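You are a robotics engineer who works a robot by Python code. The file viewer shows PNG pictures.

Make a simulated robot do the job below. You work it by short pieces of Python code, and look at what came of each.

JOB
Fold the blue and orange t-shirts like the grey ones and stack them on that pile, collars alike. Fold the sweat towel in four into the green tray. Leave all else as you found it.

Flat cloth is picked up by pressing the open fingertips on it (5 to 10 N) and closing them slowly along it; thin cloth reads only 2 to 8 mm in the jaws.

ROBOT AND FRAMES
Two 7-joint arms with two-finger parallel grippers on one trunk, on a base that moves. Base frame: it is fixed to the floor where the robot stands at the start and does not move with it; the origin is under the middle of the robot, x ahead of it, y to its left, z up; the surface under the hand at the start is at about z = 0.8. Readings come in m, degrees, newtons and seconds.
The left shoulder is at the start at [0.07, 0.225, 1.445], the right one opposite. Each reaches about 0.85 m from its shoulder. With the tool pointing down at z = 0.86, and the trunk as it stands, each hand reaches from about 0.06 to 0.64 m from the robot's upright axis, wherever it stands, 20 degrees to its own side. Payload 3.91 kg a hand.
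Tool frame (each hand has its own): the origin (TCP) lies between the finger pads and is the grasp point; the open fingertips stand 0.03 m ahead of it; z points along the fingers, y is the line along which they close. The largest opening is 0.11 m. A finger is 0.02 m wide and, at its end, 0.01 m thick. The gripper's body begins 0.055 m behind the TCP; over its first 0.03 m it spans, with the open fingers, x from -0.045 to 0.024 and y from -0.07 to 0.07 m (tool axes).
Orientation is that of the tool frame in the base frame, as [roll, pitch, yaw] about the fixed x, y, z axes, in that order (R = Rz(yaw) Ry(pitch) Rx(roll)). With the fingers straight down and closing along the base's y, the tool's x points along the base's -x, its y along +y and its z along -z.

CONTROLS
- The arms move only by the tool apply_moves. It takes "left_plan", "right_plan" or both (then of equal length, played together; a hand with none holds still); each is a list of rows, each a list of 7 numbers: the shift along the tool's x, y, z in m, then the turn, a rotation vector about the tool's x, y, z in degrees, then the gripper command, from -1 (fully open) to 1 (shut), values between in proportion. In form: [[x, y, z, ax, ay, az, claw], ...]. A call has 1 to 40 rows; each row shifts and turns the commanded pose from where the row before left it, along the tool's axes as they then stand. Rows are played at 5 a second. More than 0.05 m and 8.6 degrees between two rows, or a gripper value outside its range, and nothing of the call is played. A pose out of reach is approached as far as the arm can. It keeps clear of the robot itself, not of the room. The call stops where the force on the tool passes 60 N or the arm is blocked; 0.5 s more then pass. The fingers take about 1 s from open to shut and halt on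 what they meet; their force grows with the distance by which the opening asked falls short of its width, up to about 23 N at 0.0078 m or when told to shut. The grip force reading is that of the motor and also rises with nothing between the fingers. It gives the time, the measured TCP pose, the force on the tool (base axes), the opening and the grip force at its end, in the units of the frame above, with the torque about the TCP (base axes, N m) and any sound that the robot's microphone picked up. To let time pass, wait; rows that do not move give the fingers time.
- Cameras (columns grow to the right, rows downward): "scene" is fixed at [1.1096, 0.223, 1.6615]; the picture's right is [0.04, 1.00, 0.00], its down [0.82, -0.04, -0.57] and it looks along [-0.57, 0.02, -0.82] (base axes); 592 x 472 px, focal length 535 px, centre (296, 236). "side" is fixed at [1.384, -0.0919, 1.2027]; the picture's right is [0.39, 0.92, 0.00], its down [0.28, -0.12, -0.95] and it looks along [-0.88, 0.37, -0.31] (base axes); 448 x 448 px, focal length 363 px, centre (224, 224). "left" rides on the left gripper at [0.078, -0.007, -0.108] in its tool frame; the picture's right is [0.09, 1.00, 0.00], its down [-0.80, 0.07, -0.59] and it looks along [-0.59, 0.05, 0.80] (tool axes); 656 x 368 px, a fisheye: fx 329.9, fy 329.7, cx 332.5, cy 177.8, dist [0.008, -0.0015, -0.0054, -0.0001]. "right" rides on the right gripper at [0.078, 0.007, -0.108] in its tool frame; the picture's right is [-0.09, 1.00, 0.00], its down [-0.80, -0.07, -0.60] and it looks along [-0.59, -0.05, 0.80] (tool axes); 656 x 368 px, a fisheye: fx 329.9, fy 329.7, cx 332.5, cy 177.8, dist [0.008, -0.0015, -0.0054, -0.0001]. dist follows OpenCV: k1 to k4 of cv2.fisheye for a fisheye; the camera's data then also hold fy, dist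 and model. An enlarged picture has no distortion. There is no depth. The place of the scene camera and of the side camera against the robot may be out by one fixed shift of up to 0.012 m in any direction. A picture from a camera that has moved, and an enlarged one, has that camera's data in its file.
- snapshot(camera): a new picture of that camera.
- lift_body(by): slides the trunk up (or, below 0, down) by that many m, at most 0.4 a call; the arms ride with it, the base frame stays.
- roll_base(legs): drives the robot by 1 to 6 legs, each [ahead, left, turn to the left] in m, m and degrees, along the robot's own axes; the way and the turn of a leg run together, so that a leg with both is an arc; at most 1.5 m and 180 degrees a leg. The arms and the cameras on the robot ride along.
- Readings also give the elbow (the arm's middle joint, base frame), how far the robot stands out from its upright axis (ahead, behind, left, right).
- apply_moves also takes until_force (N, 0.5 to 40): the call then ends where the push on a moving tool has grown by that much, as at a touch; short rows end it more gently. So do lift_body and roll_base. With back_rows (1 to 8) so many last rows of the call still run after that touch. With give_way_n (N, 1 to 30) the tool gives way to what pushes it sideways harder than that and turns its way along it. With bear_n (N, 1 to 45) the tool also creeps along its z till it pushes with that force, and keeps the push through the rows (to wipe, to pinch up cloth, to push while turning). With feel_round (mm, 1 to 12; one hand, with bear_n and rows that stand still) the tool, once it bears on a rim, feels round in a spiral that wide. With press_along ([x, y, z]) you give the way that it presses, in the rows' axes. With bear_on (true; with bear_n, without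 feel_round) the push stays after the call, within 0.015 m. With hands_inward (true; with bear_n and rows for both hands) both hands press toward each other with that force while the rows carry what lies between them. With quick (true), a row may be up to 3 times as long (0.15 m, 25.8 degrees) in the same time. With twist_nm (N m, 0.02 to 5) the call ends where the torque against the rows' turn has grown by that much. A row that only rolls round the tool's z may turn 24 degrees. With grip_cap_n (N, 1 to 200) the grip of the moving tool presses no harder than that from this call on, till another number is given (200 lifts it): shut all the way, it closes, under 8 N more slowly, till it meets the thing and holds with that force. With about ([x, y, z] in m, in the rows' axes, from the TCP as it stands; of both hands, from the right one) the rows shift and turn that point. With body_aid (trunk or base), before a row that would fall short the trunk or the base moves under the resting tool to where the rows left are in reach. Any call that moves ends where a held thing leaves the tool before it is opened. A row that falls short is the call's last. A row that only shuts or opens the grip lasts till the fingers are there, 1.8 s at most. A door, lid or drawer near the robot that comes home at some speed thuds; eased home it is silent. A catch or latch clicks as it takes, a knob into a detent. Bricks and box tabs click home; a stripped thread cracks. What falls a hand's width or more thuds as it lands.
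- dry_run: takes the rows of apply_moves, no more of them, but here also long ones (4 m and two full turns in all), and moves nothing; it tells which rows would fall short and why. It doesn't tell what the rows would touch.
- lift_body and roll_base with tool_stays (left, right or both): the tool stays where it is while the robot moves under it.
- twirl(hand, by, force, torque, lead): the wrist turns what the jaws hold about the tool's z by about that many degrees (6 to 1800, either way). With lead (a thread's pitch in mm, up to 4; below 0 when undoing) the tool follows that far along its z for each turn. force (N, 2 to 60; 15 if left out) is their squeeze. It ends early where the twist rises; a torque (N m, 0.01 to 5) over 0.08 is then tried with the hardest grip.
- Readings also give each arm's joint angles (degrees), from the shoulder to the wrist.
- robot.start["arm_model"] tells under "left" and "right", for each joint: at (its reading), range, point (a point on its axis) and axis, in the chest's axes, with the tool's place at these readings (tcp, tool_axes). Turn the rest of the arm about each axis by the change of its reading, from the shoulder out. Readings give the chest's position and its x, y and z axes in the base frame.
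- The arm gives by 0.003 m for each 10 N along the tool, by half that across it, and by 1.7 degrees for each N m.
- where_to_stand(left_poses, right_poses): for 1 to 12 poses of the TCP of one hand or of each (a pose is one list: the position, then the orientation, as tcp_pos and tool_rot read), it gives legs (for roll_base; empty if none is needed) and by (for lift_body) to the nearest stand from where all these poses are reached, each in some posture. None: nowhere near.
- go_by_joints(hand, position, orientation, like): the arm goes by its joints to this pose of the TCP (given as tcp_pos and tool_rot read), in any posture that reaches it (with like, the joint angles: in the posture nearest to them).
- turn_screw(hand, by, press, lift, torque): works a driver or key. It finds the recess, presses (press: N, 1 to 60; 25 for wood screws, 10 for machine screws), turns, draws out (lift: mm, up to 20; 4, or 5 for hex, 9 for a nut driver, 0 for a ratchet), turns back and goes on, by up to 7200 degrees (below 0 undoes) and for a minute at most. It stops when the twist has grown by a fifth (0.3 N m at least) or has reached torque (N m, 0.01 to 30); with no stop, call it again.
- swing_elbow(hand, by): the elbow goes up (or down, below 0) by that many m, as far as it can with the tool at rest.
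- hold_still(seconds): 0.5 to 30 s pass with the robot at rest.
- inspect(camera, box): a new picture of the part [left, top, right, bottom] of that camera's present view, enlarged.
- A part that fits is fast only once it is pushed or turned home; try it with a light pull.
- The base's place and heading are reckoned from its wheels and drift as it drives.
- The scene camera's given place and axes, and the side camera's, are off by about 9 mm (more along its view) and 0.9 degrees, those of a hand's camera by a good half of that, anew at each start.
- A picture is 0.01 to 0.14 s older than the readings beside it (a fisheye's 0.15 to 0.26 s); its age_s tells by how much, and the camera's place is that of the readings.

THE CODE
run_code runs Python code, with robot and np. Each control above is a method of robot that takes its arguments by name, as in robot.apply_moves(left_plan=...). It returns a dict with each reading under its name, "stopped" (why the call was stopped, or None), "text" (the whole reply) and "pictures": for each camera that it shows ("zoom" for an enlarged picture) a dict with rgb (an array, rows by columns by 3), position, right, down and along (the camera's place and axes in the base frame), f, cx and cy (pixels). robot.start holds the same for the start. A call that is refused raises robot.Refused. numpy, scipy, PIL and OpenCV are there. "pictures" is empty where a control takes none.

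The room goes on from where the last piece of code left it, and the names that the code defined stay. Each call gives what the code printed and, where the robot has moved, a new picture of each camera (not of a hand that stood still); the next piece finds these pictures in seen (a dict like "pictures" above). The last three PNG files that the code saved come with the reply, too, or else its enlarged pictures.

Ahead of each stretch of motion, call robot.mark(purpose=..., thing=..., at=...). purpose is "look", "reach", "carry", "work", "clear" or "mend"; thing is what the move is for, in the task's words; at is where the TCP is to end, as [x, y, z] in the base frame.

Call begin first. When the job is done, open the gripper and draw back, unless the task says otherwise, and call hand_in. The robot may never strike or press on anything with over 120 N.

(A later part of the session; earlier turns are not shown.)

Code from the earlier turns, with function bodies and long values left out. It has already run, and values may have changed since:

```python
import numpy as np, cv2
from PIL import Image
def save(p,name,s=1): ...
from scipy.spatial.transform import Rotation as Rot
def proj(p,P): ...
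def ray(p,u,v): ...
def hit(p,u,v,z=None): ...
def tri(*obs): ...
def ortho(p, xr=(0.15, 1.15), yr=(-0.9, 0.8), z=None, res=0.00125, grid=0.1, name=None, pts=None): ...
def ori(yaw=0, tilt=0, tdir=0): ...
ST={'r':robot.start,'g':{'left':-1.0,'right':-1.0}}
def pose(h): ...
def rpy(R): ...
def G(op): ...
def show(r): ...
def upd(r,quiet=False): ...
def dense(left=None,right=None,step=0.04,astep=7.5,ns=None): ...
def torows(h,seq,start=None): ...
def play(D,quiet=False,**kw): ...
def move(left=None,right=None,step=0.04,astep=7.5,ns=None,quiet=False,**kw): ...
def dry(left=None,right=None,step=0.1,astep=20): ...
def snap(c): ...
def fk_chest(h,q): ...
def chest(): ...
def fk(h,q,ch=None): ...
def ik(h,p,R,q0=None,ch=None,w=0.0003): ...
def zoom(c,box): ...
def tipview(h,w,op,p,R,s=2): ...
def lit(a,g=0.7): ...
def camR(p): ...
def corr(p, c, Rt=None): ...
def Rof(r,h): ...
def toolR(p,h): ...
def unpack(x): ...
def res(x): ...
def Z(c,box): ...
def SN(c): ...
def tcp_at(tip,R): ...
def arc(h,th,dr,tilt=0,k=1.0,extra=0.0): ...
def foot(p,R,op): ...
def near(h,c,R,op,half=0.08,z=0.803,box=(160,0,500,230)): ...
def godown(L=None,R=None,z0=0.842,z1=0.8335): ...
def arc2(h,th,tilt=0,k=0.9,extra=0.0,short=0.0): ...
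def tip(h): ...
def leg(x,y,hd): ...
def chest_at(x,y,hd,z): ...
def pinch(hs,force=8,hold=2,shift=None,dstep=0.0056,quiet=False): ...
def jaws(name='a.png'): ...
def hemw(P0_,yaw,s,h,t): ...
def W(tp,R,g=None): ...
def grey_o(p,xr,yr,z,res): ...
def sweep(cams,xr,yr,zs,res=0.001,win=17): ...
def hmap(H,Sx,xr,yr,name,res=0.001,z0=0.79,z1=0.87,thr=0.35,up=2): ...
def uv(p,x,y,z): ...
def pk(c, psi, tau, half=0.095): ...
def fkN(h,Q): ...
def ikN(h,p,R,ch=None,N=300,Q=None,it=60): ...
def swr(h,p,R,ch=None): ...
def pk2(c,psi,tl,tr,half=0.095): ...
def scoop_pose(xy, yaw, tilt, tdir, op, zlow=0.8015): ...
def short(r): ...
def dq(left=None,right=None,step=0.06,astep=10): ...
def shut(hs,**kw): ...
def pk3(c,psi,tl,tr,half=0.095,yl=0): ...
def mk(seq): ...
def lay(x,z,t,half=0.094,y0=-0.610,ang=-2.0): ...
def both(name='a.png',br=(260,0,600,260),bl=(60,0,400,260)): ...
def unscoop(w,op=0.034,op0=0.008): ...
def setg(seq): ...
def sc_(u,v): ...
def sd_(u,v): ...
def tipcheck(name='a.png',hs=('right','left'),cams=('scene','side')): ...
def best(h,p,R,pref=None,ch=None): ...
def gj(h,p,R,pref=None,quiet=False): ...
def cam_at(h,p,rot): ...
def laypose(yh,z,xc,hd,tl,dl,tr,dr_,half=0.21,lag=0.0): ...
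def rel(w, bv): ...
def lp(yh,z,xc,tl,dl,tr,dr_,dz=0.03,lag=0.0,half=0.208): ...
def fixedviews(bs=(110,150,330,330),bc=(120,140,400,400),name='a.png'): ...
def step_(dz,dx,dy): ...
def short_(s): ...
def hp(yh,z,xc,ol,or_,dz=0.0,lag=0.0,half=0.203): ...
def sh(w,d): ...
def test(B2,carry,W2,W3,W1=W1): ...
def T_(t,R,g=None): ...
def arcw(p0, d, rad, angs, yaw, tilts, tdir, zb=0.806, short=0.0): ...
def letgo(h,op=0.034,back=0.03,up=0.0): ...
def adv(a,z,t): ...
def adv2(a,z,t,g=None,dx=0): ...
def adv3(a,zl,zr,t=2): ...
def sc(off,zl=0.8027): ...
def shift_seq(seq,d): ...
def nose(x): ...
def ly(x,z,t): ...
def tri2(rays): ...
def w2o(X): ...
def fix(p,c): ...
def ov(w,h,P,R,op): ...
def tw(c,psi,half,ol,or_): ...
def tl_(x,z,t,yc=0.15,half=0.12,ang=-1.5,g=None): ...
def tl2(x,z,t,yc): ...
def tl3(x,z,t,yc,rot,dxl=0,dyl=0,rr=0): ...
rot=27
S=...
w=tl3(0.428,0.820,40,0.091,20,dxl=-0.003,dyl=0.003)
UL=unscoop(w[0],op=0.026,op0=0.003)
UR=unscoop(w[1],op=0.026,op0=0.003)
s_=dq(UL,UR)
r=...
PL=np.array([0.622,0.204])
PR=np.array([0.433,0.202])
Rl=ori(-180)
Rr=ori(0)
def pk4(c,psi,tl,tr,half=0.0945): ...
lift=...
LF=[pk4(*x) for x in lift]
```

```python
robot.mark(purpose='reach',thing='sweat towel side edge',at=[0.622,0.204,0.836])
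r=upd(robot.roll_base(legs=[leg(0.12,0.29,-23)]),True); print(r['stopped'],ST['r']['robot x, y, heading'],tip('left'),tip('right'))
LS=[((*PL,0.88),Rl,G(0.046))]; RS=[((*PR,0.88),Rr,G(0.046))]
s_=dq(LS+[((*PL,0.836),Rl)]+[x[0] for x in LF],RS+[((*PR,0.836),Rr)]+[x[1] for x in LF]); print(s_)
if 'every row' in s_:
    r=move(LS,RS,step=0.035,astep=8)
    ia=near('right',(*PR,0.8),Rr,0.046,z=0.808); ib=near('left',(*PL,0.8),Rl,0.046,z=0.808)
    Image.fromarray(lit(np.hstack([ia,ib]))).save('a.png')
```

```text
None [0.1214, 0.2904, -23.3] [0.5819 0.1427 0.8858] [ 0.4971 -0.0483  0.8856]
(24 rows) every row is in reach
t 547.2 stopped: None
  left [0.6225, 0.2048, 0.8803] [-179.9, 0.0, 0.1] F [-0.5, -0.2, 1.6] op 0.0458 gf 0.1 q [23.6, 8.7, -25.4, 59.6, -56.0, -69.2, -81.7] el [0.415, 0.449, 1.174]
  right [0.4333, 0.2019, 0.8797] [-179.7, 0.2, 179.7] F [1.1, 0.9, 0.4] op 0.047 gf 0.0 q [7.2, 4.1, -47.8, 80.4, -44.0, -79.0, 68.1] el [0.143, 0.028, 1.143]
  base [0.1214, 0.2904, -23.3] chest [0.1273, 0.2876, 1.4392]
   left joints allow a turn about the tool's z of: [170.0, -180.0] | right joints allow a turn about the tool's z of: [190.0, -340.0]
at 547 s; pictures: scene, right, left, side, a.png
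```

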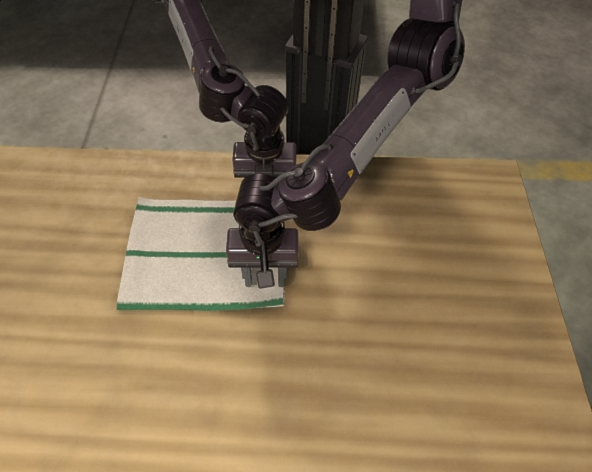

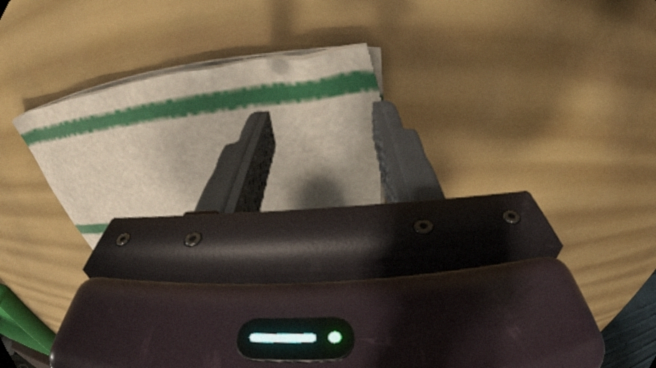

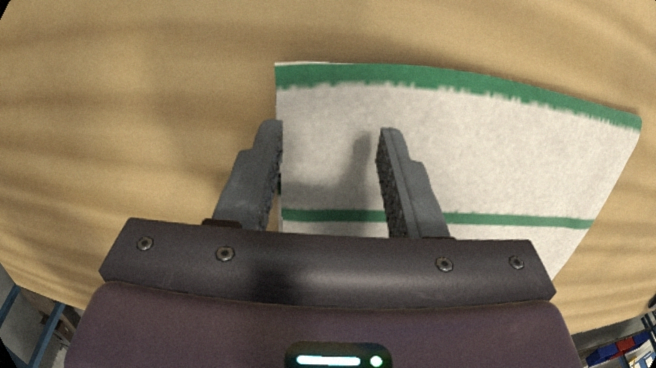

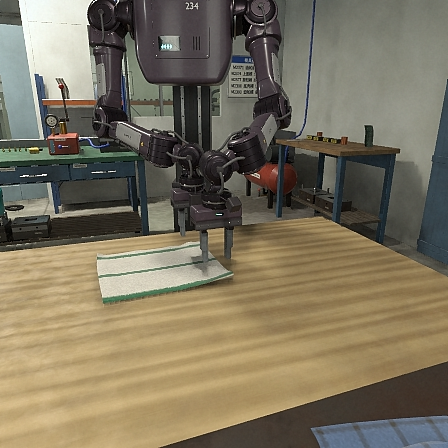

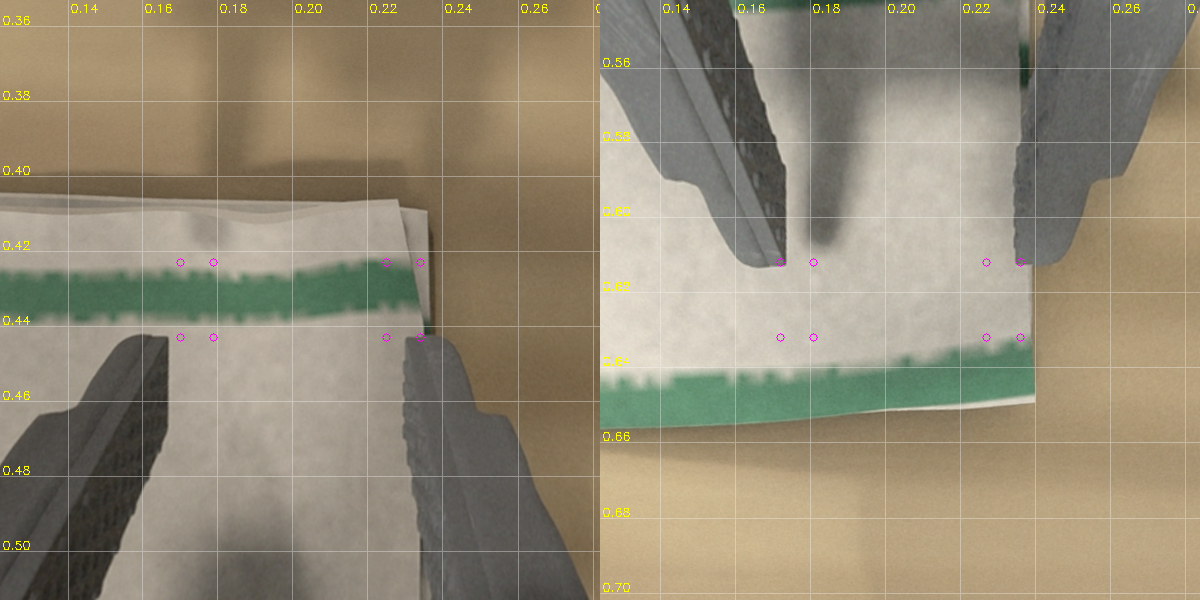

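```python
PL=np.array([0.623,0.203]); PR=np.array([0.433,0.200])
r=move([((*PL,0.86),Rl,G(0.046)),((*PL,0.845),),((*PL,0.837),)],[((*PR,0.86),Rr,G(0.046)),((*PR,0.845),),((*PR,0.837),)],step=[0.02,0.0125,0.004],quiet=True)
print(ST['r']['left_contact_force'],ST['r']['right_contact_force'])
r=pinch(['left','right'],shift={'left':(0,-1,0),'right':(0,-1,0)},dstep=0.0066,force=8)
pl,_=pose('left'); pr,_=pose('right')
robot.mark(purpose='carry',thing='sweat towel to the green tray',at=[0.76,-0.52,0.86])
r=move([(pl+np.array([0,-0.008,0.04]),Rl,1.0)],[(pr+np.array([0,-0.008,0.04]),Rr,1.0)],step=0.011)
both('a.png',br=(200,0,460,230),bl=(200,20,460,250));
e=Z('side',[170,220,260,310]); Image.fromarray(lit(e['rgb'])).resize((672,672)).save('e.png')
```

```text
[-0.7, 1.2, 4.3] [0.3, 0.3, 5.4]
t 552.3 stopped: None
  left [0.6234, 0.1813, 0.8381] [179.9, 0.0, -0.1] F [0.6, 3.2, 7.8] op 0.0105 gf 21.5 q [29.4, 5.5, -34.4, 45.1, -43.7, -59.9, -88.5] el [0.431, 0.421, 1.187]
  right [0.4341, 0.1783, 0.8379] [179.5, 0.1, -179.8] F [0.2, 5.3, 8.4] op 0.0082 gf 20.6 q [11.5, 7.2, -51.9, 72.8, -41.4, -68.9, 67.2] el [0.156, 0.006, 1.148]
  base [0.1214, 0.2904, -23.3] chest [0.1258, 0.2887, 1.4394]
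   left joints allow a turn about the tool's z of: [170.0, -130.0] | right joints allow a turn about the tool's z of: [150.0, -330.0]
t 553.6 stopped: None
  left [0.6229, 0.1721, 0.8758] [179.7, 0.1, -0.1] F [-0.7, 1.2, 0.3] op 0.0101 gf 19.6 q [27.8, 5.6, -29.5, 53.1, -51.8, -67.0, -82.8] el [0.426, 0.425, 1.183]
  right [0.4327, 0.1688, 0.8747] [-179.9, -0.2, -179.9] F [1.4, 1.1, -0.9] op 0.008 gf 20.1 q [7.2, 6.6, -44.0, 80.8, -48.9, -77.2, 68.5] el [0.138, 0.015, 1.144]
  base [0.1213, 0.2904, -23.3] chest [0.1273, 0.2871, 1.4393]
   left joints allow a turn about the tool's z of: [170.0, -150.0] | right joints allow a turn about the tool's z of: [200.0, -330.0]
at 554 s; pictures: scene, right, left, side, a.png, e.png
```

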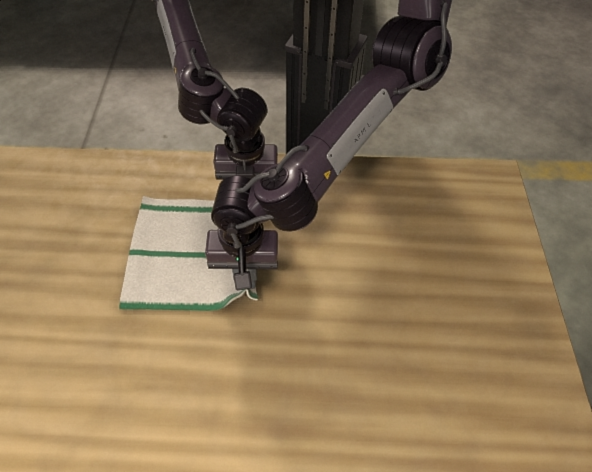

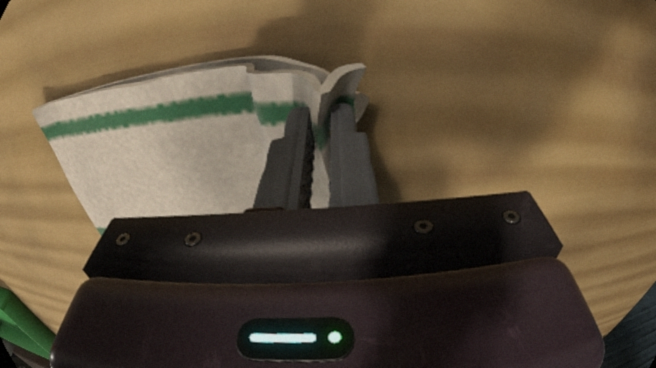

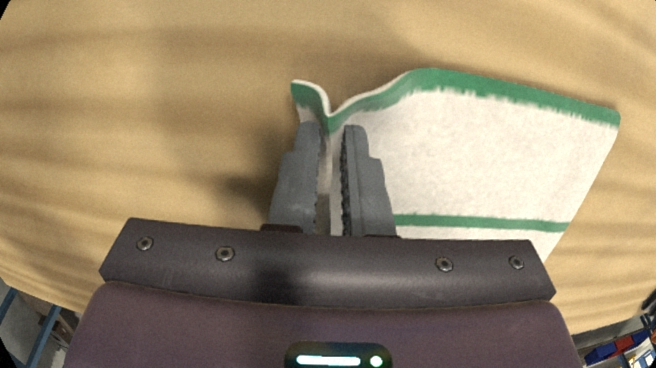

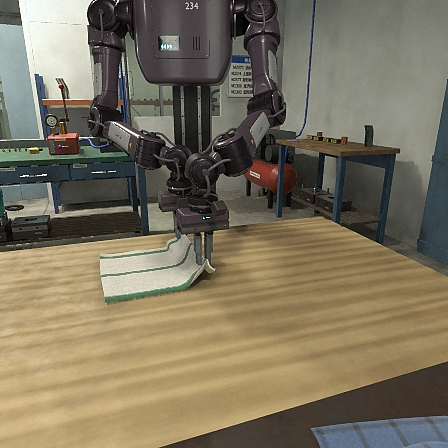

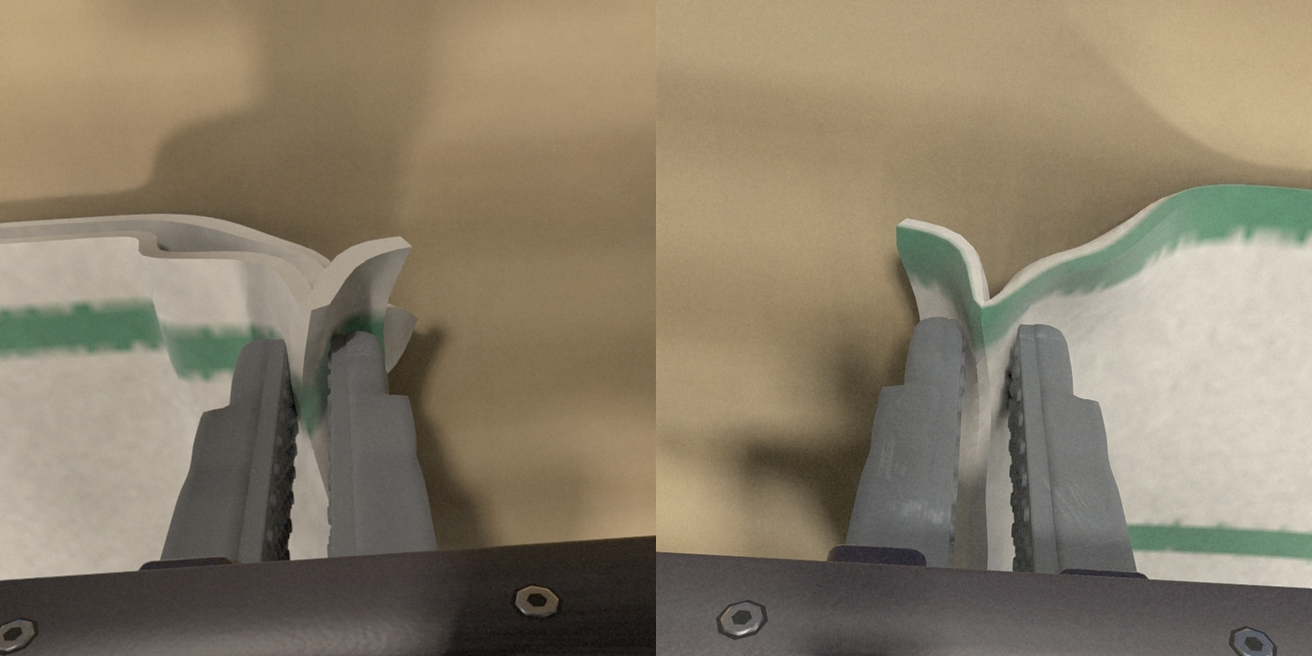

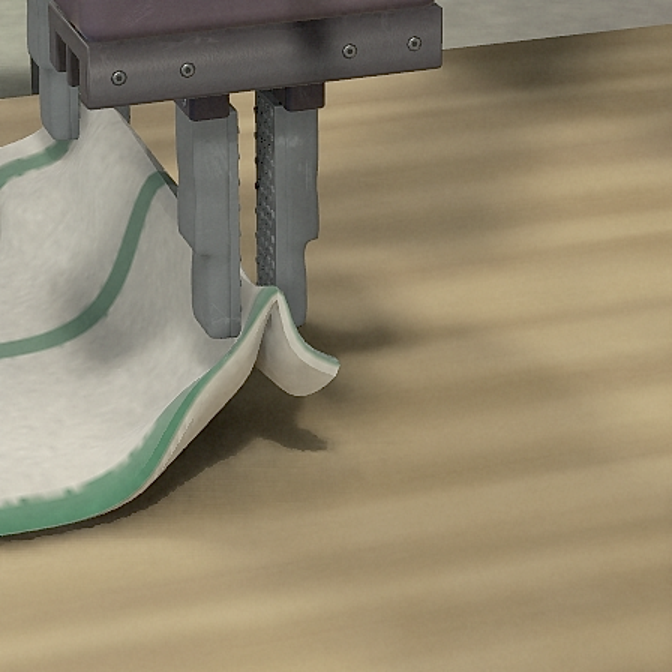

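```python
LF=[pk4(*x,half=0.095) for x in lift[1:]]
s_=dq([x[0] for x in LF],[x[1] for x in LF]); print(s_)
if 'every row' in s_:
    r=move([x[0] for x in LF],[x[1] for x in LF],step=0.022,astep=6); print(tip('left'),tip('right'))
    e=Z('side',[40,90,280,330]); Image.fromarray(lit(e['rgb'])).resize((896,896)).save('e.png')
    both('a.png',br=(200,0,560,260),bl=(100,0,460,260));
```

```text
(13 rows) every row is in reach
t 559.4 stopped: None
  left [0.6955, 0.1531, 1.2125] [140.1, -0.3, 66.0] F [1.2, 0.5, 1.1] op 0.009 gf 17.2 q [22.3, 4.0, -14.9, 108.8, -42.3, -90.7, -33.1] el [0.403, 0.431, 1.169]
  right [0.6188, -0.0183, 1.2132] [-139.9, -0.3, -114.2] F [-0.3, 1.3, 1.3] op 0.0073 gf 18.9 q [26.5, 0.4, -13.2, 104.9, -67.4, -93.9, -9.1] el [0.239, -0.003, 1.179]
  base [0.1214, 0.2904, -23.3] chest [0.1282, 0.2865, 1.439]
   left joints allow a turn about the tool's z of: [170.0, -300.0] | right joints allow a turn about the tool's z of: [290.0, -170.0]
[0.7131 0.1454 1.1895] [ 0.6364 -0.0263  1.1903]
at 560 s; pictures: scene, right, left, side, e.png, a.png
```

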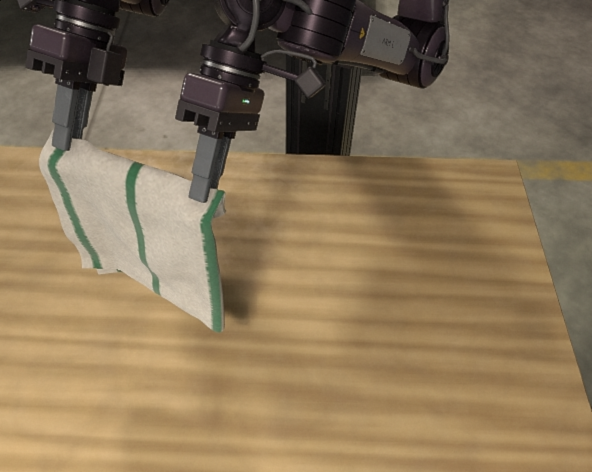

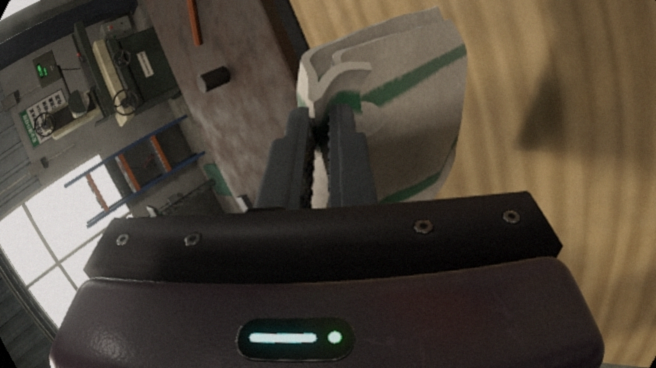

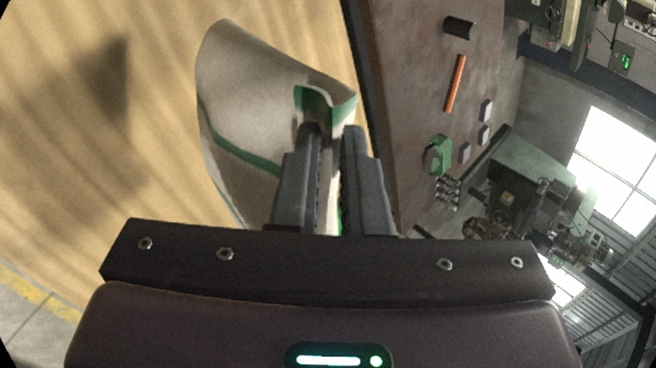

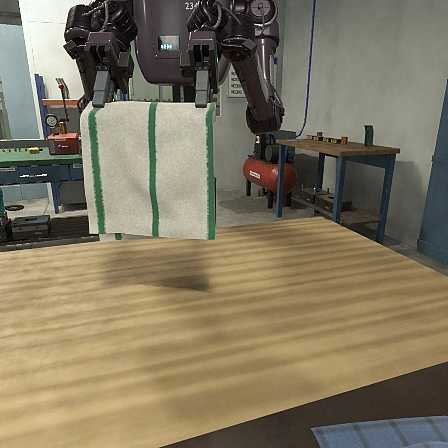

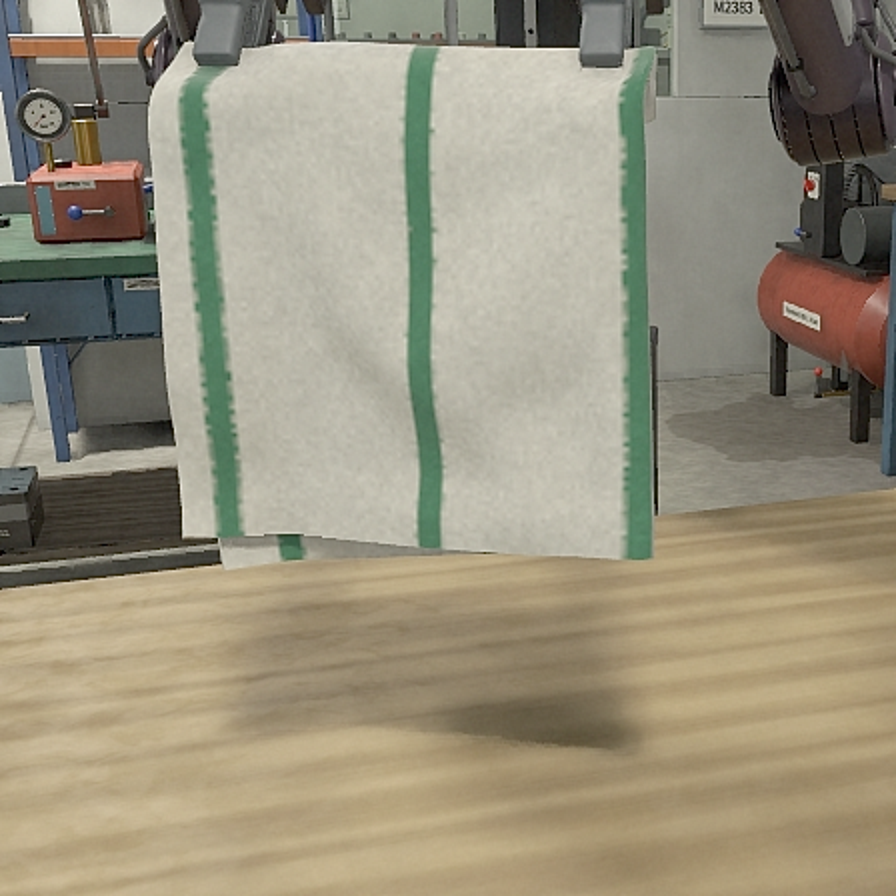

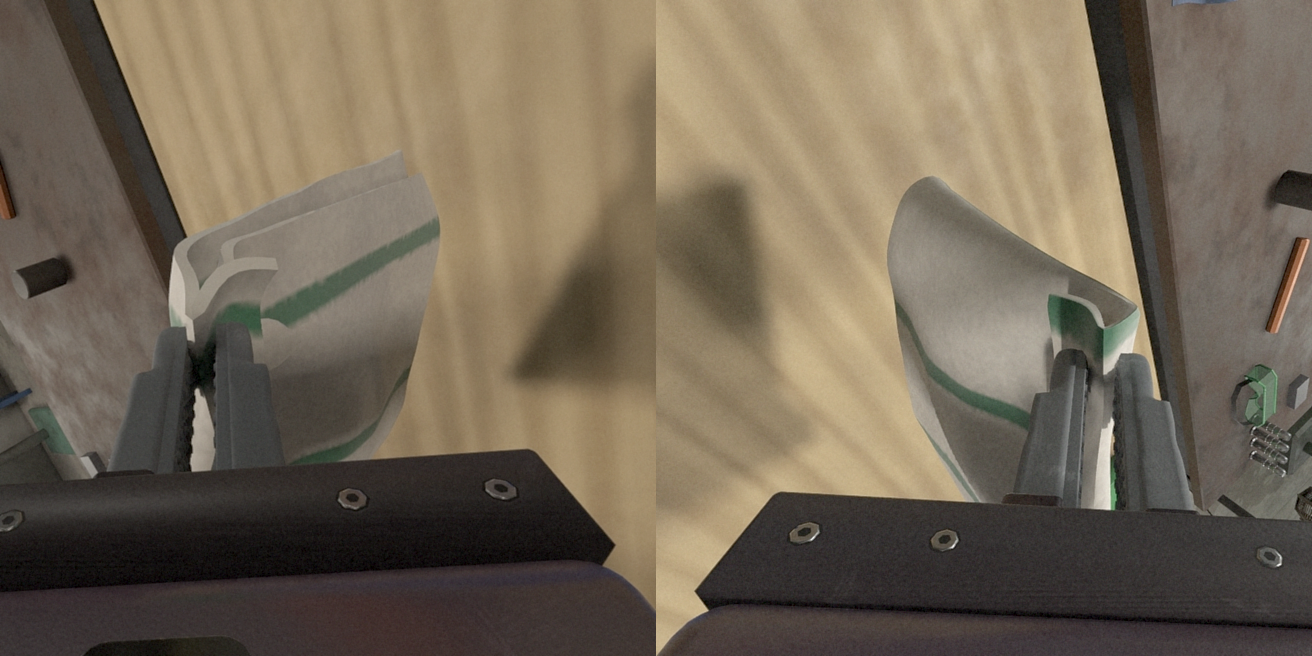

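```python
ke=e['rgb'].shape[1]/896; sf=SN('scene')
print(tri((e,652*ke,558*ke),(sf,222,332))[0],tri((e,183*ke,537*ke),(sf,83,267))[0],tri((e,226*ke,570*ke),(sf,99,273))[0])
r=upd(robot.roll_base(legs=[leg(0.135,-0.53,-2)])); print(tip('left'),tip('right'))
a=Z('right',[200,0,656,300]); b=Z('left',[0,0,456,300]); Image.fromarray(lit(np.hstack([a['rgb'],b['rgb']]))).save('a.png')
oa=ortho(a,xr=(0.45,1.0),yr=(-0.9,-0.35),res=0.001,z=0.849,grid=0.05); ob=ortho(b,xr=(0.45,1.0),yr=(-0.9,-0.35),res=0.001,z=0.849,grid=0.05)
Image.fromarray(lit(np.hstack([oa,ob]))).save('o.png')
```

```text
[0.7669 0.1542 0.9582] [ 0.6623 -0.0663  0.9628] [ 0.6602 -0.0478  0.9415]
t 566.8 stopped: None
  left [0.717, -0.4757, 1.2129] [140.1, -0.3, 86.9] F [-0.2, 0.4, 2.2] op 0.009 gf 17.7 q [22.4, 4.0, -14.9, 108.8, -42.3, -90.7, -33.1] el [0.344, -0.32, 1.169]
  right [0.7059, -0.6627, 1.2129] [-139.8, -0.3, -93.3] F [-1.1, 0.6, 1.0] op 0.0071 gf 18.0 q [26.4, 0.5, -13.3, 105.0, -67.4, -94.0, -9.0] el [0.345, -0.784, 1.179]
  base [0.1318, -0.5528, -2.3] chest [0.1393, -0.5535, 1.439]
[ 0.7362 -0.4766  1.1899] [ 0.7252 -0.6639  1.19  ]
at 567 s; pictures: scene, right, left, side, a.png, o.png
```

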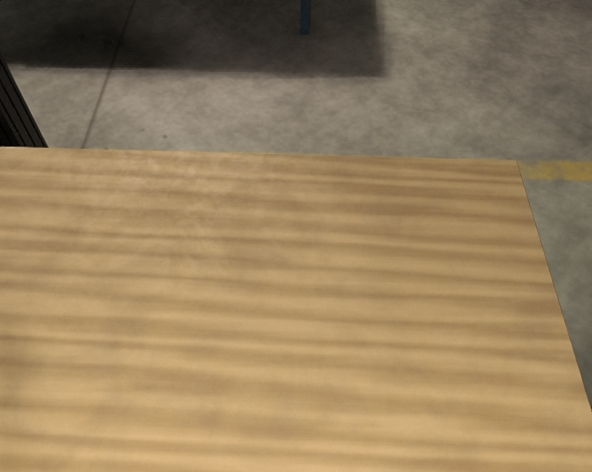

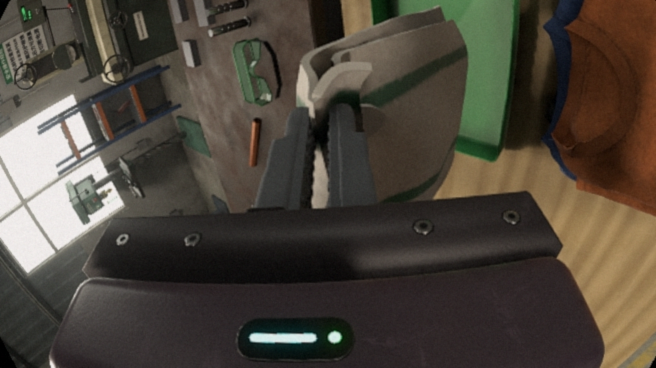

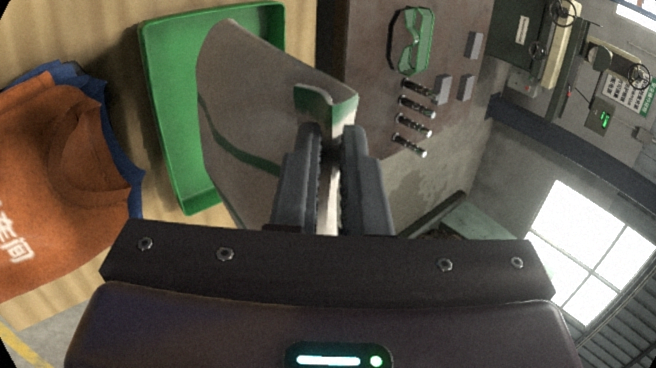

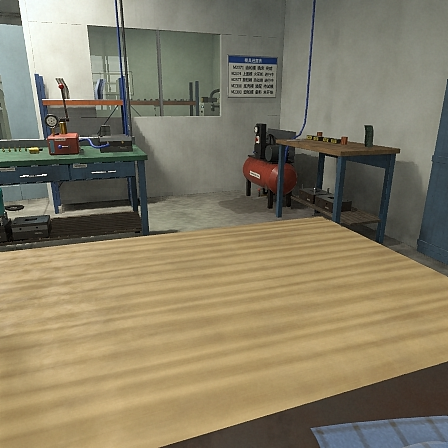

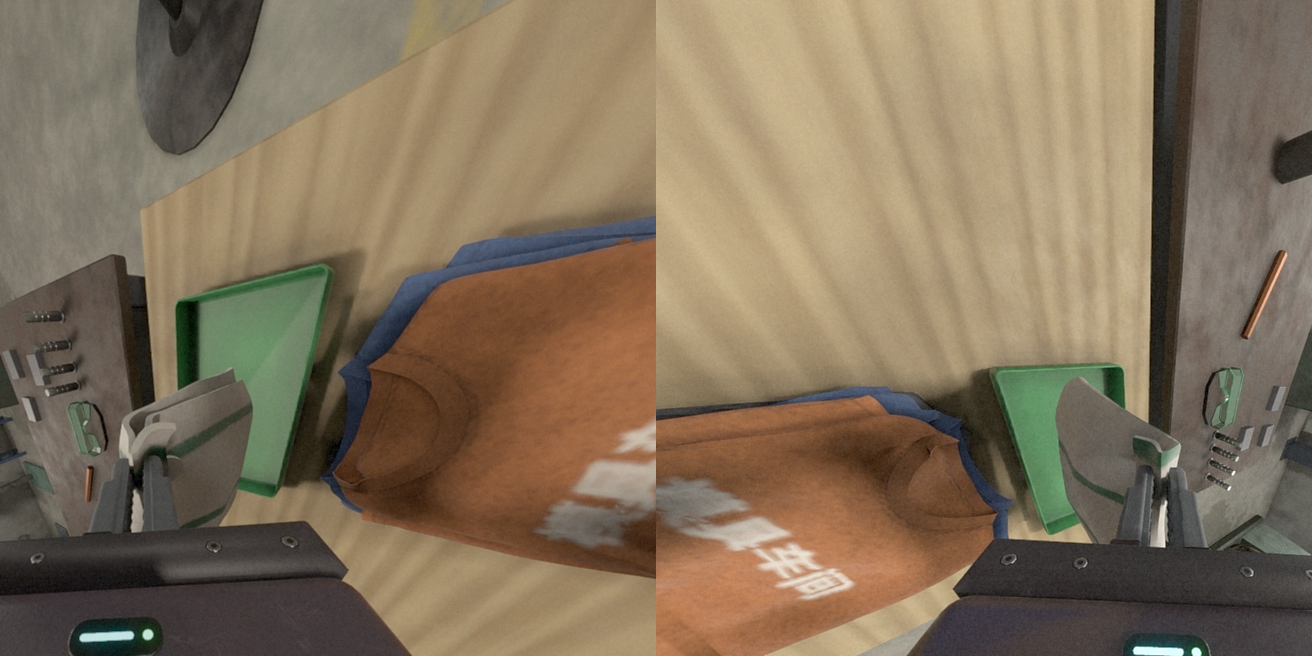

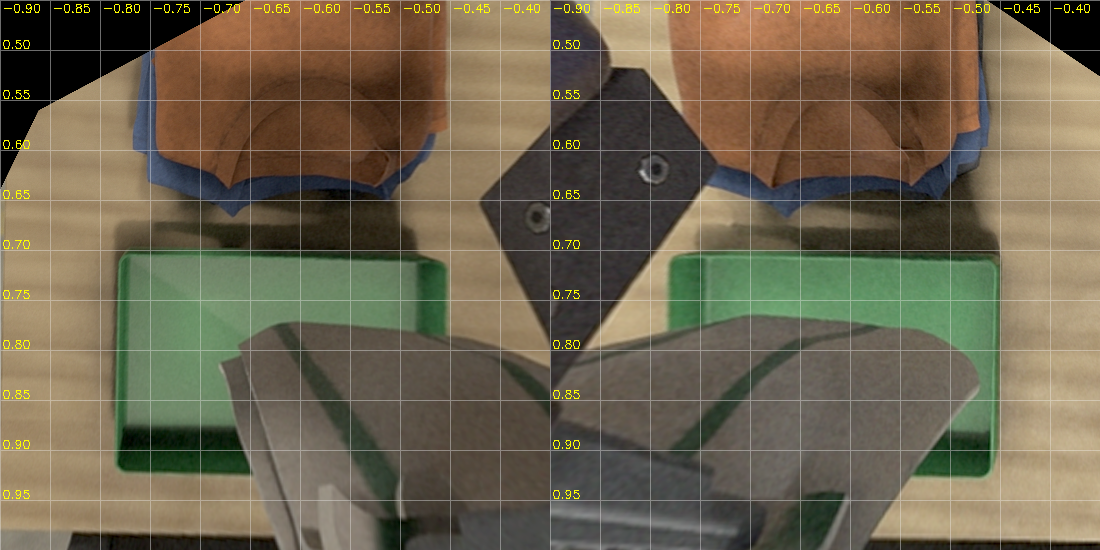

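```python
def ty(x,z,t,yc=-0.617,half=0.094,ang=-1.3,g=None):
    a_=np.radians(ang); c=np.array([x,yc+np.tan(a_)*(x-0.815),z]); u=np.array([-np.sin(a_),np.cos(a_),0])
    return T_(c+u*half,ori(-90+ang,t,ang),g),T_(c-u*half,ori(90+ang,t,ang),g)
pth=[(0.718,1.045,36),(0.76,1.022,34),(0.81,0.975,32),(0.85,0.93,30),(0.875,0.895,28),(0.85,0.875,20),(0.82,0.845,12),(0.80,0.822,6)]
for dz in (0.145,0.19):
    S=[ty(0.718,1.19,36)]+[ty(x,z+dz,t) for x,z,t in pth]
    print(dz,dq([x[0] for x in S],[x[1] for x in S])[:500])
```

```text
0.145 (11 rows) every row is in reach
0.19 (11 rows) every row is in reach
at 568 s; pictures: scene, side
```

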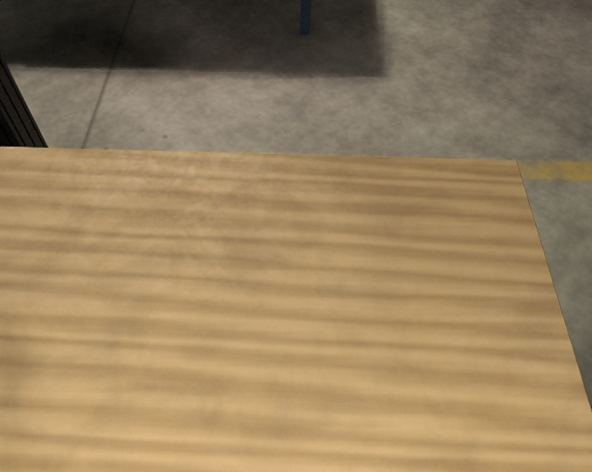

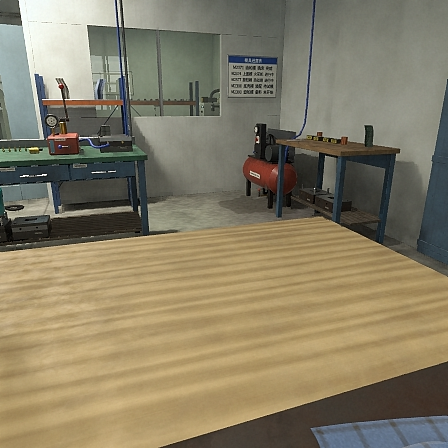

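```python
w=ty(0.722,1.205,38)
r=move([w[0]],[w[1]],step=0.015,quiet=True)
r=upd(robot.lift_body(by=-0.14)); print(tip('left'),tip('right'))
a=Z('right',[280,0,600,240]); b=Z('left',[100,0,420,240]); Image.fromarray(lit(np.hstack([a['rgb'],b['rgb']]))).save('a.png')
oa=ortho(a,xr=(0.62,0.97),yr=(-0.83,-0.41),res=0.0007,z=0.825,grid=0.05); ob=ortho(b,xr=(0.62,0.97),yr=(-0.83,-0.41),res=0.0007,z=0.825,grid=0.05)
Image.fromarray(lit(np.hstack([oa,ob]))).save('o.png')
```

```text
t 571.4 stopped: None
  left [0.7048, -0.5199, 1.0894] [141.9, -0.2, 88.4] F [0.0, -0.2, 1.7] op 0.009 gf 17.2 q [26.3, -0.1, -20.9, 106.9, -39.9, -97.6, -29.4] el [0.361, -0.344, 1.038]
  right [0.7008, -0.7086, 1.09] [-142.0, -0.1, -91.2] F [-0.1, 0.3, 1.8] op 0.0071 gf 18.1 q [23.5, -9.9, 2.8, 108.9, -66.8, -99.0, -29.5] el [0.332, -0.735, 1.036]
  base [0.1318, -0.5529, -2.3] chest [0.1383, -0.5532, 1.299]
[ 0.7233 -0.5203  1.0658] [ 0.7193 -0.709   1.0664]
at 572 s; pictures: scene, right, left, side, a.png, o.png
```

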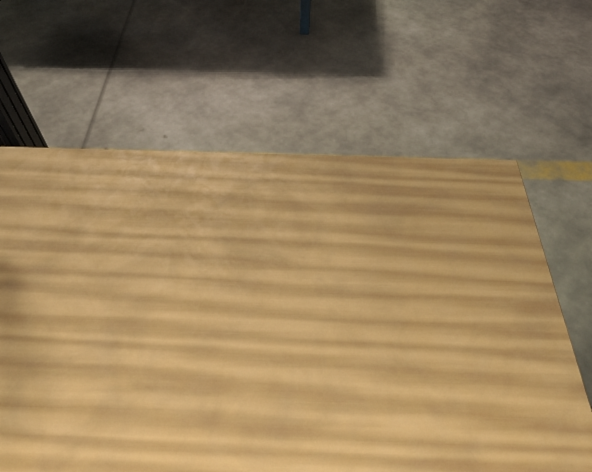

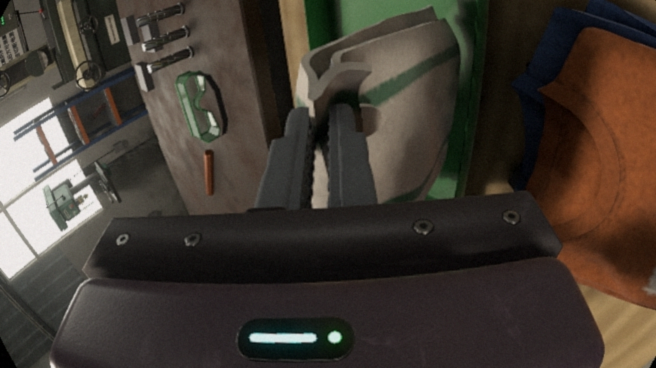

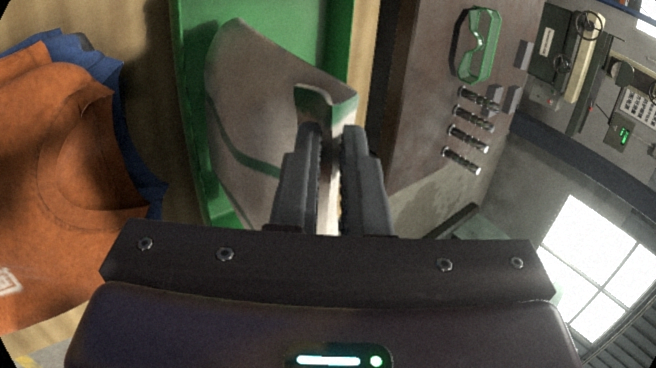

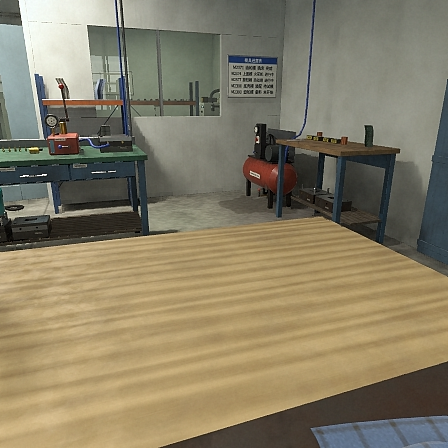

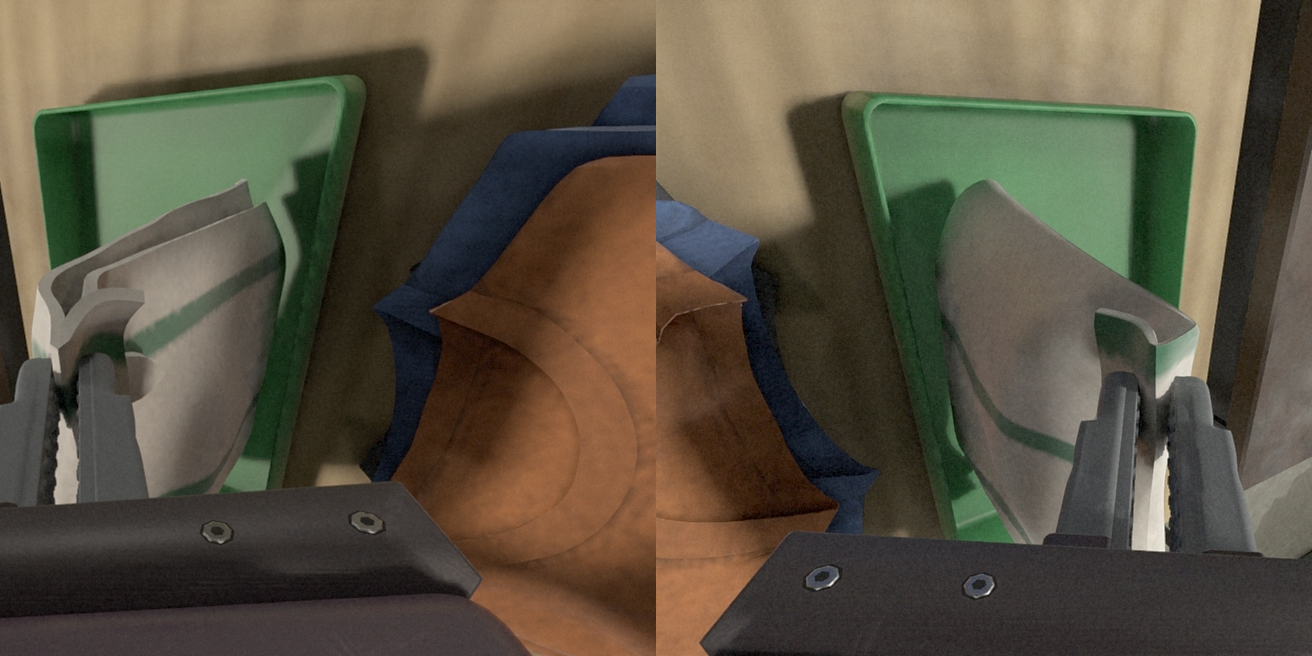

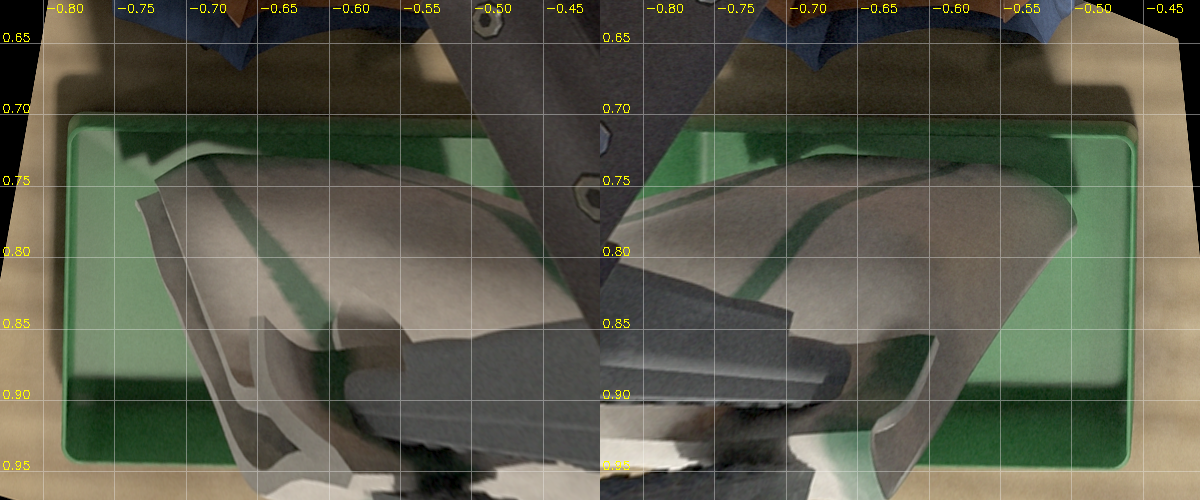

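```python
robot.mark(purpose='work',thing='sweat towel, second fold in the tray',at=[0.795,-0.52,0.855])
S=[ty(0.722,1.046,38),ty(0.765,1.021,36),ty(0.812,0.978,33),ty(0.85,0.935,30),ty(0.868,0.905,28)]
s_=dq([x[0] for x in S],[x[1] for x in S]); print(s_)
if 'every row' in s_:
    r=move([x[0] for x in S],[x[1] for x in S],step=0.012); print(tip('left'),tip('right'))
    a=Z('right',[260,0,656,300]); b=Z('left',[0,0,400,300]); Image.fromarray(lit(np.hstack([a['rgb'],b['rgb']]))).save('a.png')
    oa=ortho(a,xr=(0.62,0.97),yr=(-0.83,-0.41),res=0.0007,z=0.81,grid=0.05); ob=ortho(b,xr=(0.62,0.97),yr=(-0.83,-0.41),res=0.0007,z=0.81,grid=0.05)
    Image.fromarray(lit(np.hstack([oa,ob]))).save('o.png')
```

```text
(6 rows) every row is in reach
t 576.8 stopped: None
  left [0.8566, -0.5247, 0.9307] [151.8, 0.2, 88.9] F [0.4, 0.2, 2.0] op 0.0088 gf 16.7 q [50.3, 0.5, -33.3, 47.4, -27.2, -63.2, -33.0] el [0.453, -0.348, 1.12]
  right [0.8518, -0.7114, 0.931] [-152.0, -0.1, -91.3] F [0.3, 1.1, 1.3] op 0.0069 gf 17.6 q [49.3, 8.9, -30.0, 51.2, -38.0, -60.0, -30.6] el [0.43, -0.826, 1.118]
  base [0.1318, -0.5529, -2.3] chest [0.14, -0.5535, 1.2989]
   left joints allow a turn about the tool's z of: [240.0, -120.0] | right joints allow a turn about the tool's z of: [170.0, -230.0]
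[ 0.8708 -0.5251  0.9043] [ 0.8659 -0.7118  0.9045]
at 577 s; pictures: scene, right, left, side, a.png, o.png
```

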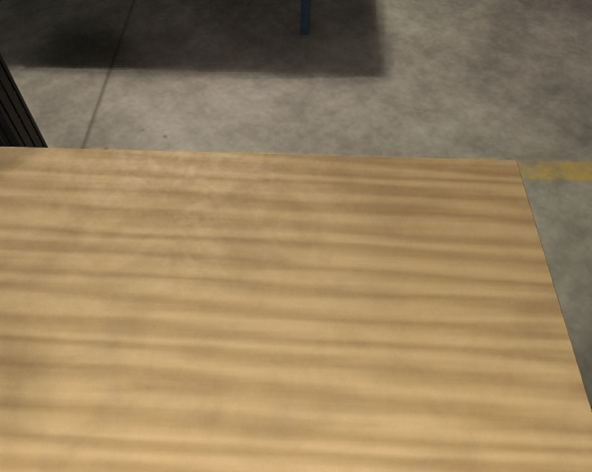

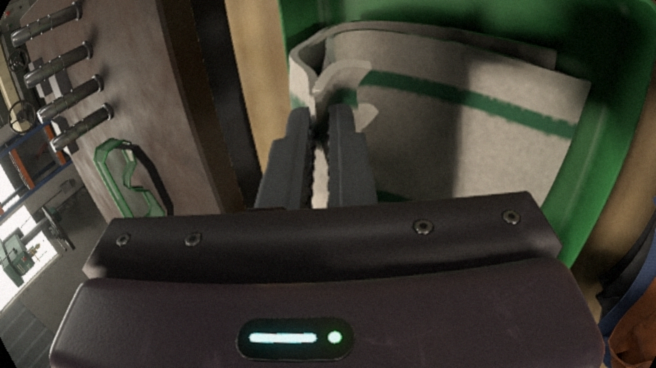

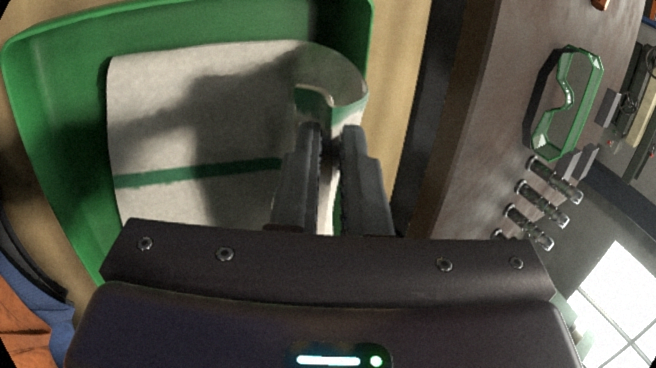

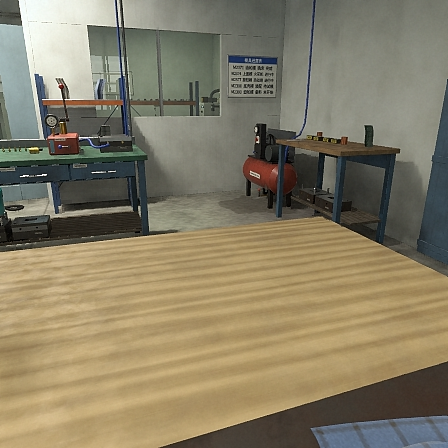

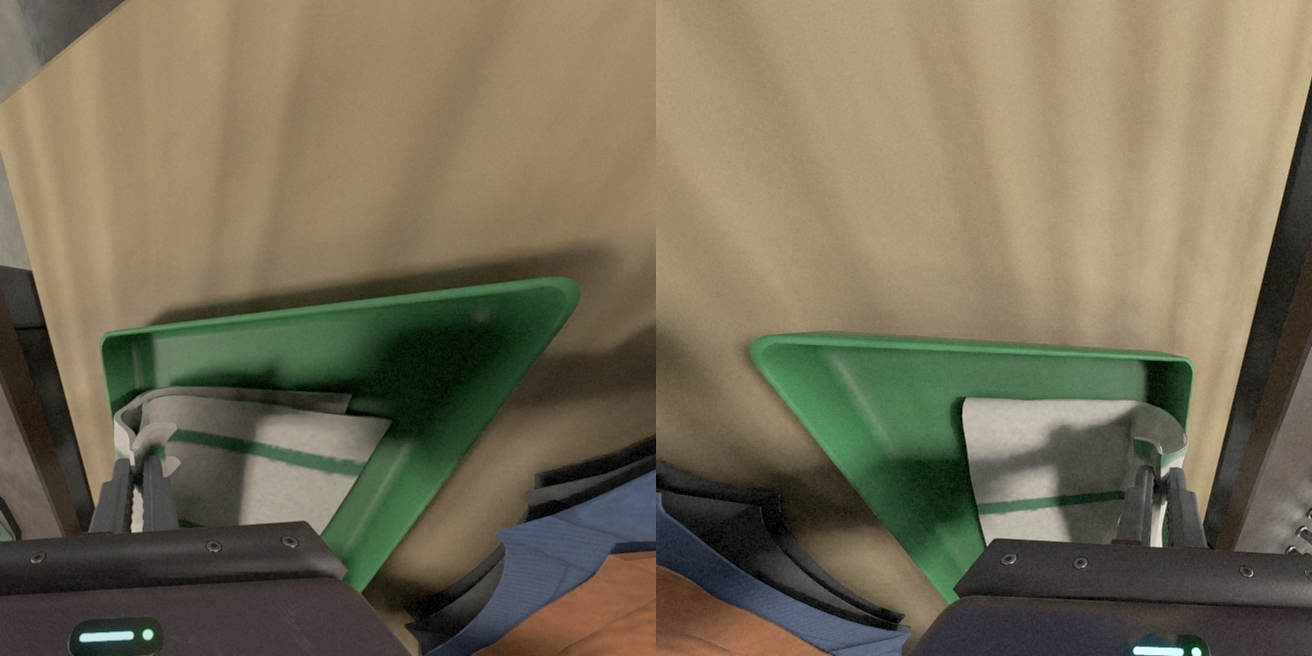

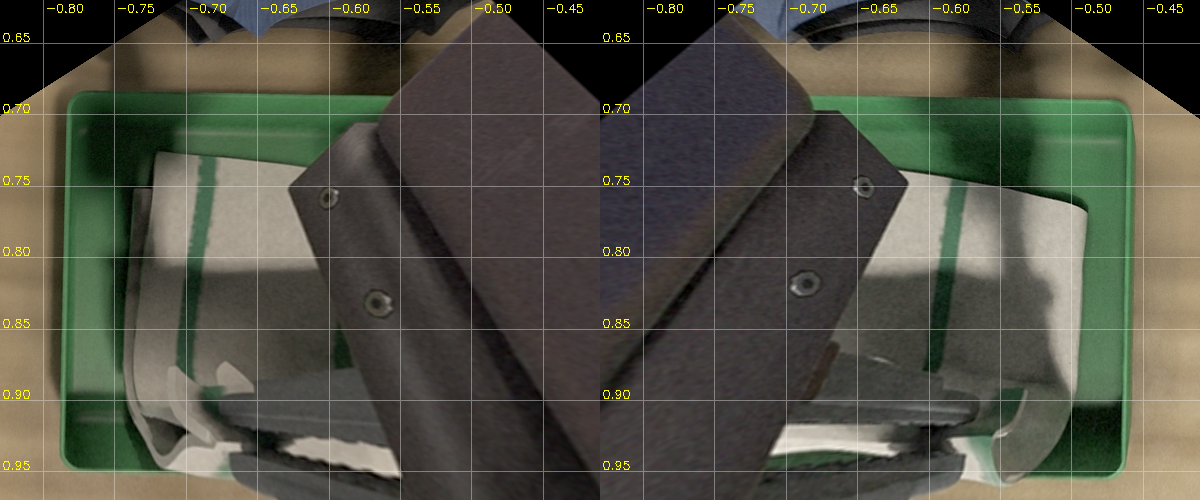

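```python
print(tip('left'),tip('right'))
print(ST['r']['text'])
from PIL import Image
a=SN('left');b=SN('right')
Image.fromarray(np.vstack([a['rgb'],b['rgb']])).resize((984,1104)).save('now.png')
```

```text
[ 0.8708 -0.5251  0.9043] [ 0.8659 -0.7118  0.9045]
clock: 576.8
left_tcp_pos: [0.8566, -0.5247, 0.9307]
left_tool_rot: [151.8, 0.2, 88.9]
left_contact_force: [0.4, 0.2, 2.0]
left_moment: [0.12, 0.32, 0.28]
left_opening: 0.0088
left_grasp_force: 16.7
left_joint angles: [50.3, 0.5, -33.3, 47.4, -27.2, -63.2, -33.0]
left_elbow: [0.453, -0.348, 1.12]
right_tcp_pos: [0.8518, -0.7114, 0.931]
right_tool_rot: [-152.0, -0.1, -91.3]
right_contact_force: [0.3, 1.1, 1.3]
right_moment: [-0.12, 0.04, -0.14]
right_opening: 0.0069
right_grasp_force: 17.6
right_joint angles: [49.3, 8.9, -30.0, 51.2, -38.0, -60.0, -30.6]
right_elbow: [0.43, -0.826, 1.118]
left joints allow a turn about the tool's z of: [240.0, -120.0]
right joints allow a turn about the tool's z of: [170.0, -230.0]
trunk travel left (down, up): [-0.794, 0.146]
robot x, y, heading: [0.1318, -0.5529, -2.3]
stands out: [0.75, 0.26, 0.29, 0.33]
chest position: [0.14, -0.5535, 1.2989]
chest axes: [[0.9992, -0.0389, -0.0051], [0.0389, 0.9992, 0.0003], [0.0051, -0.0005, 1.0]]
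at 577 s; pictures: now.png
```

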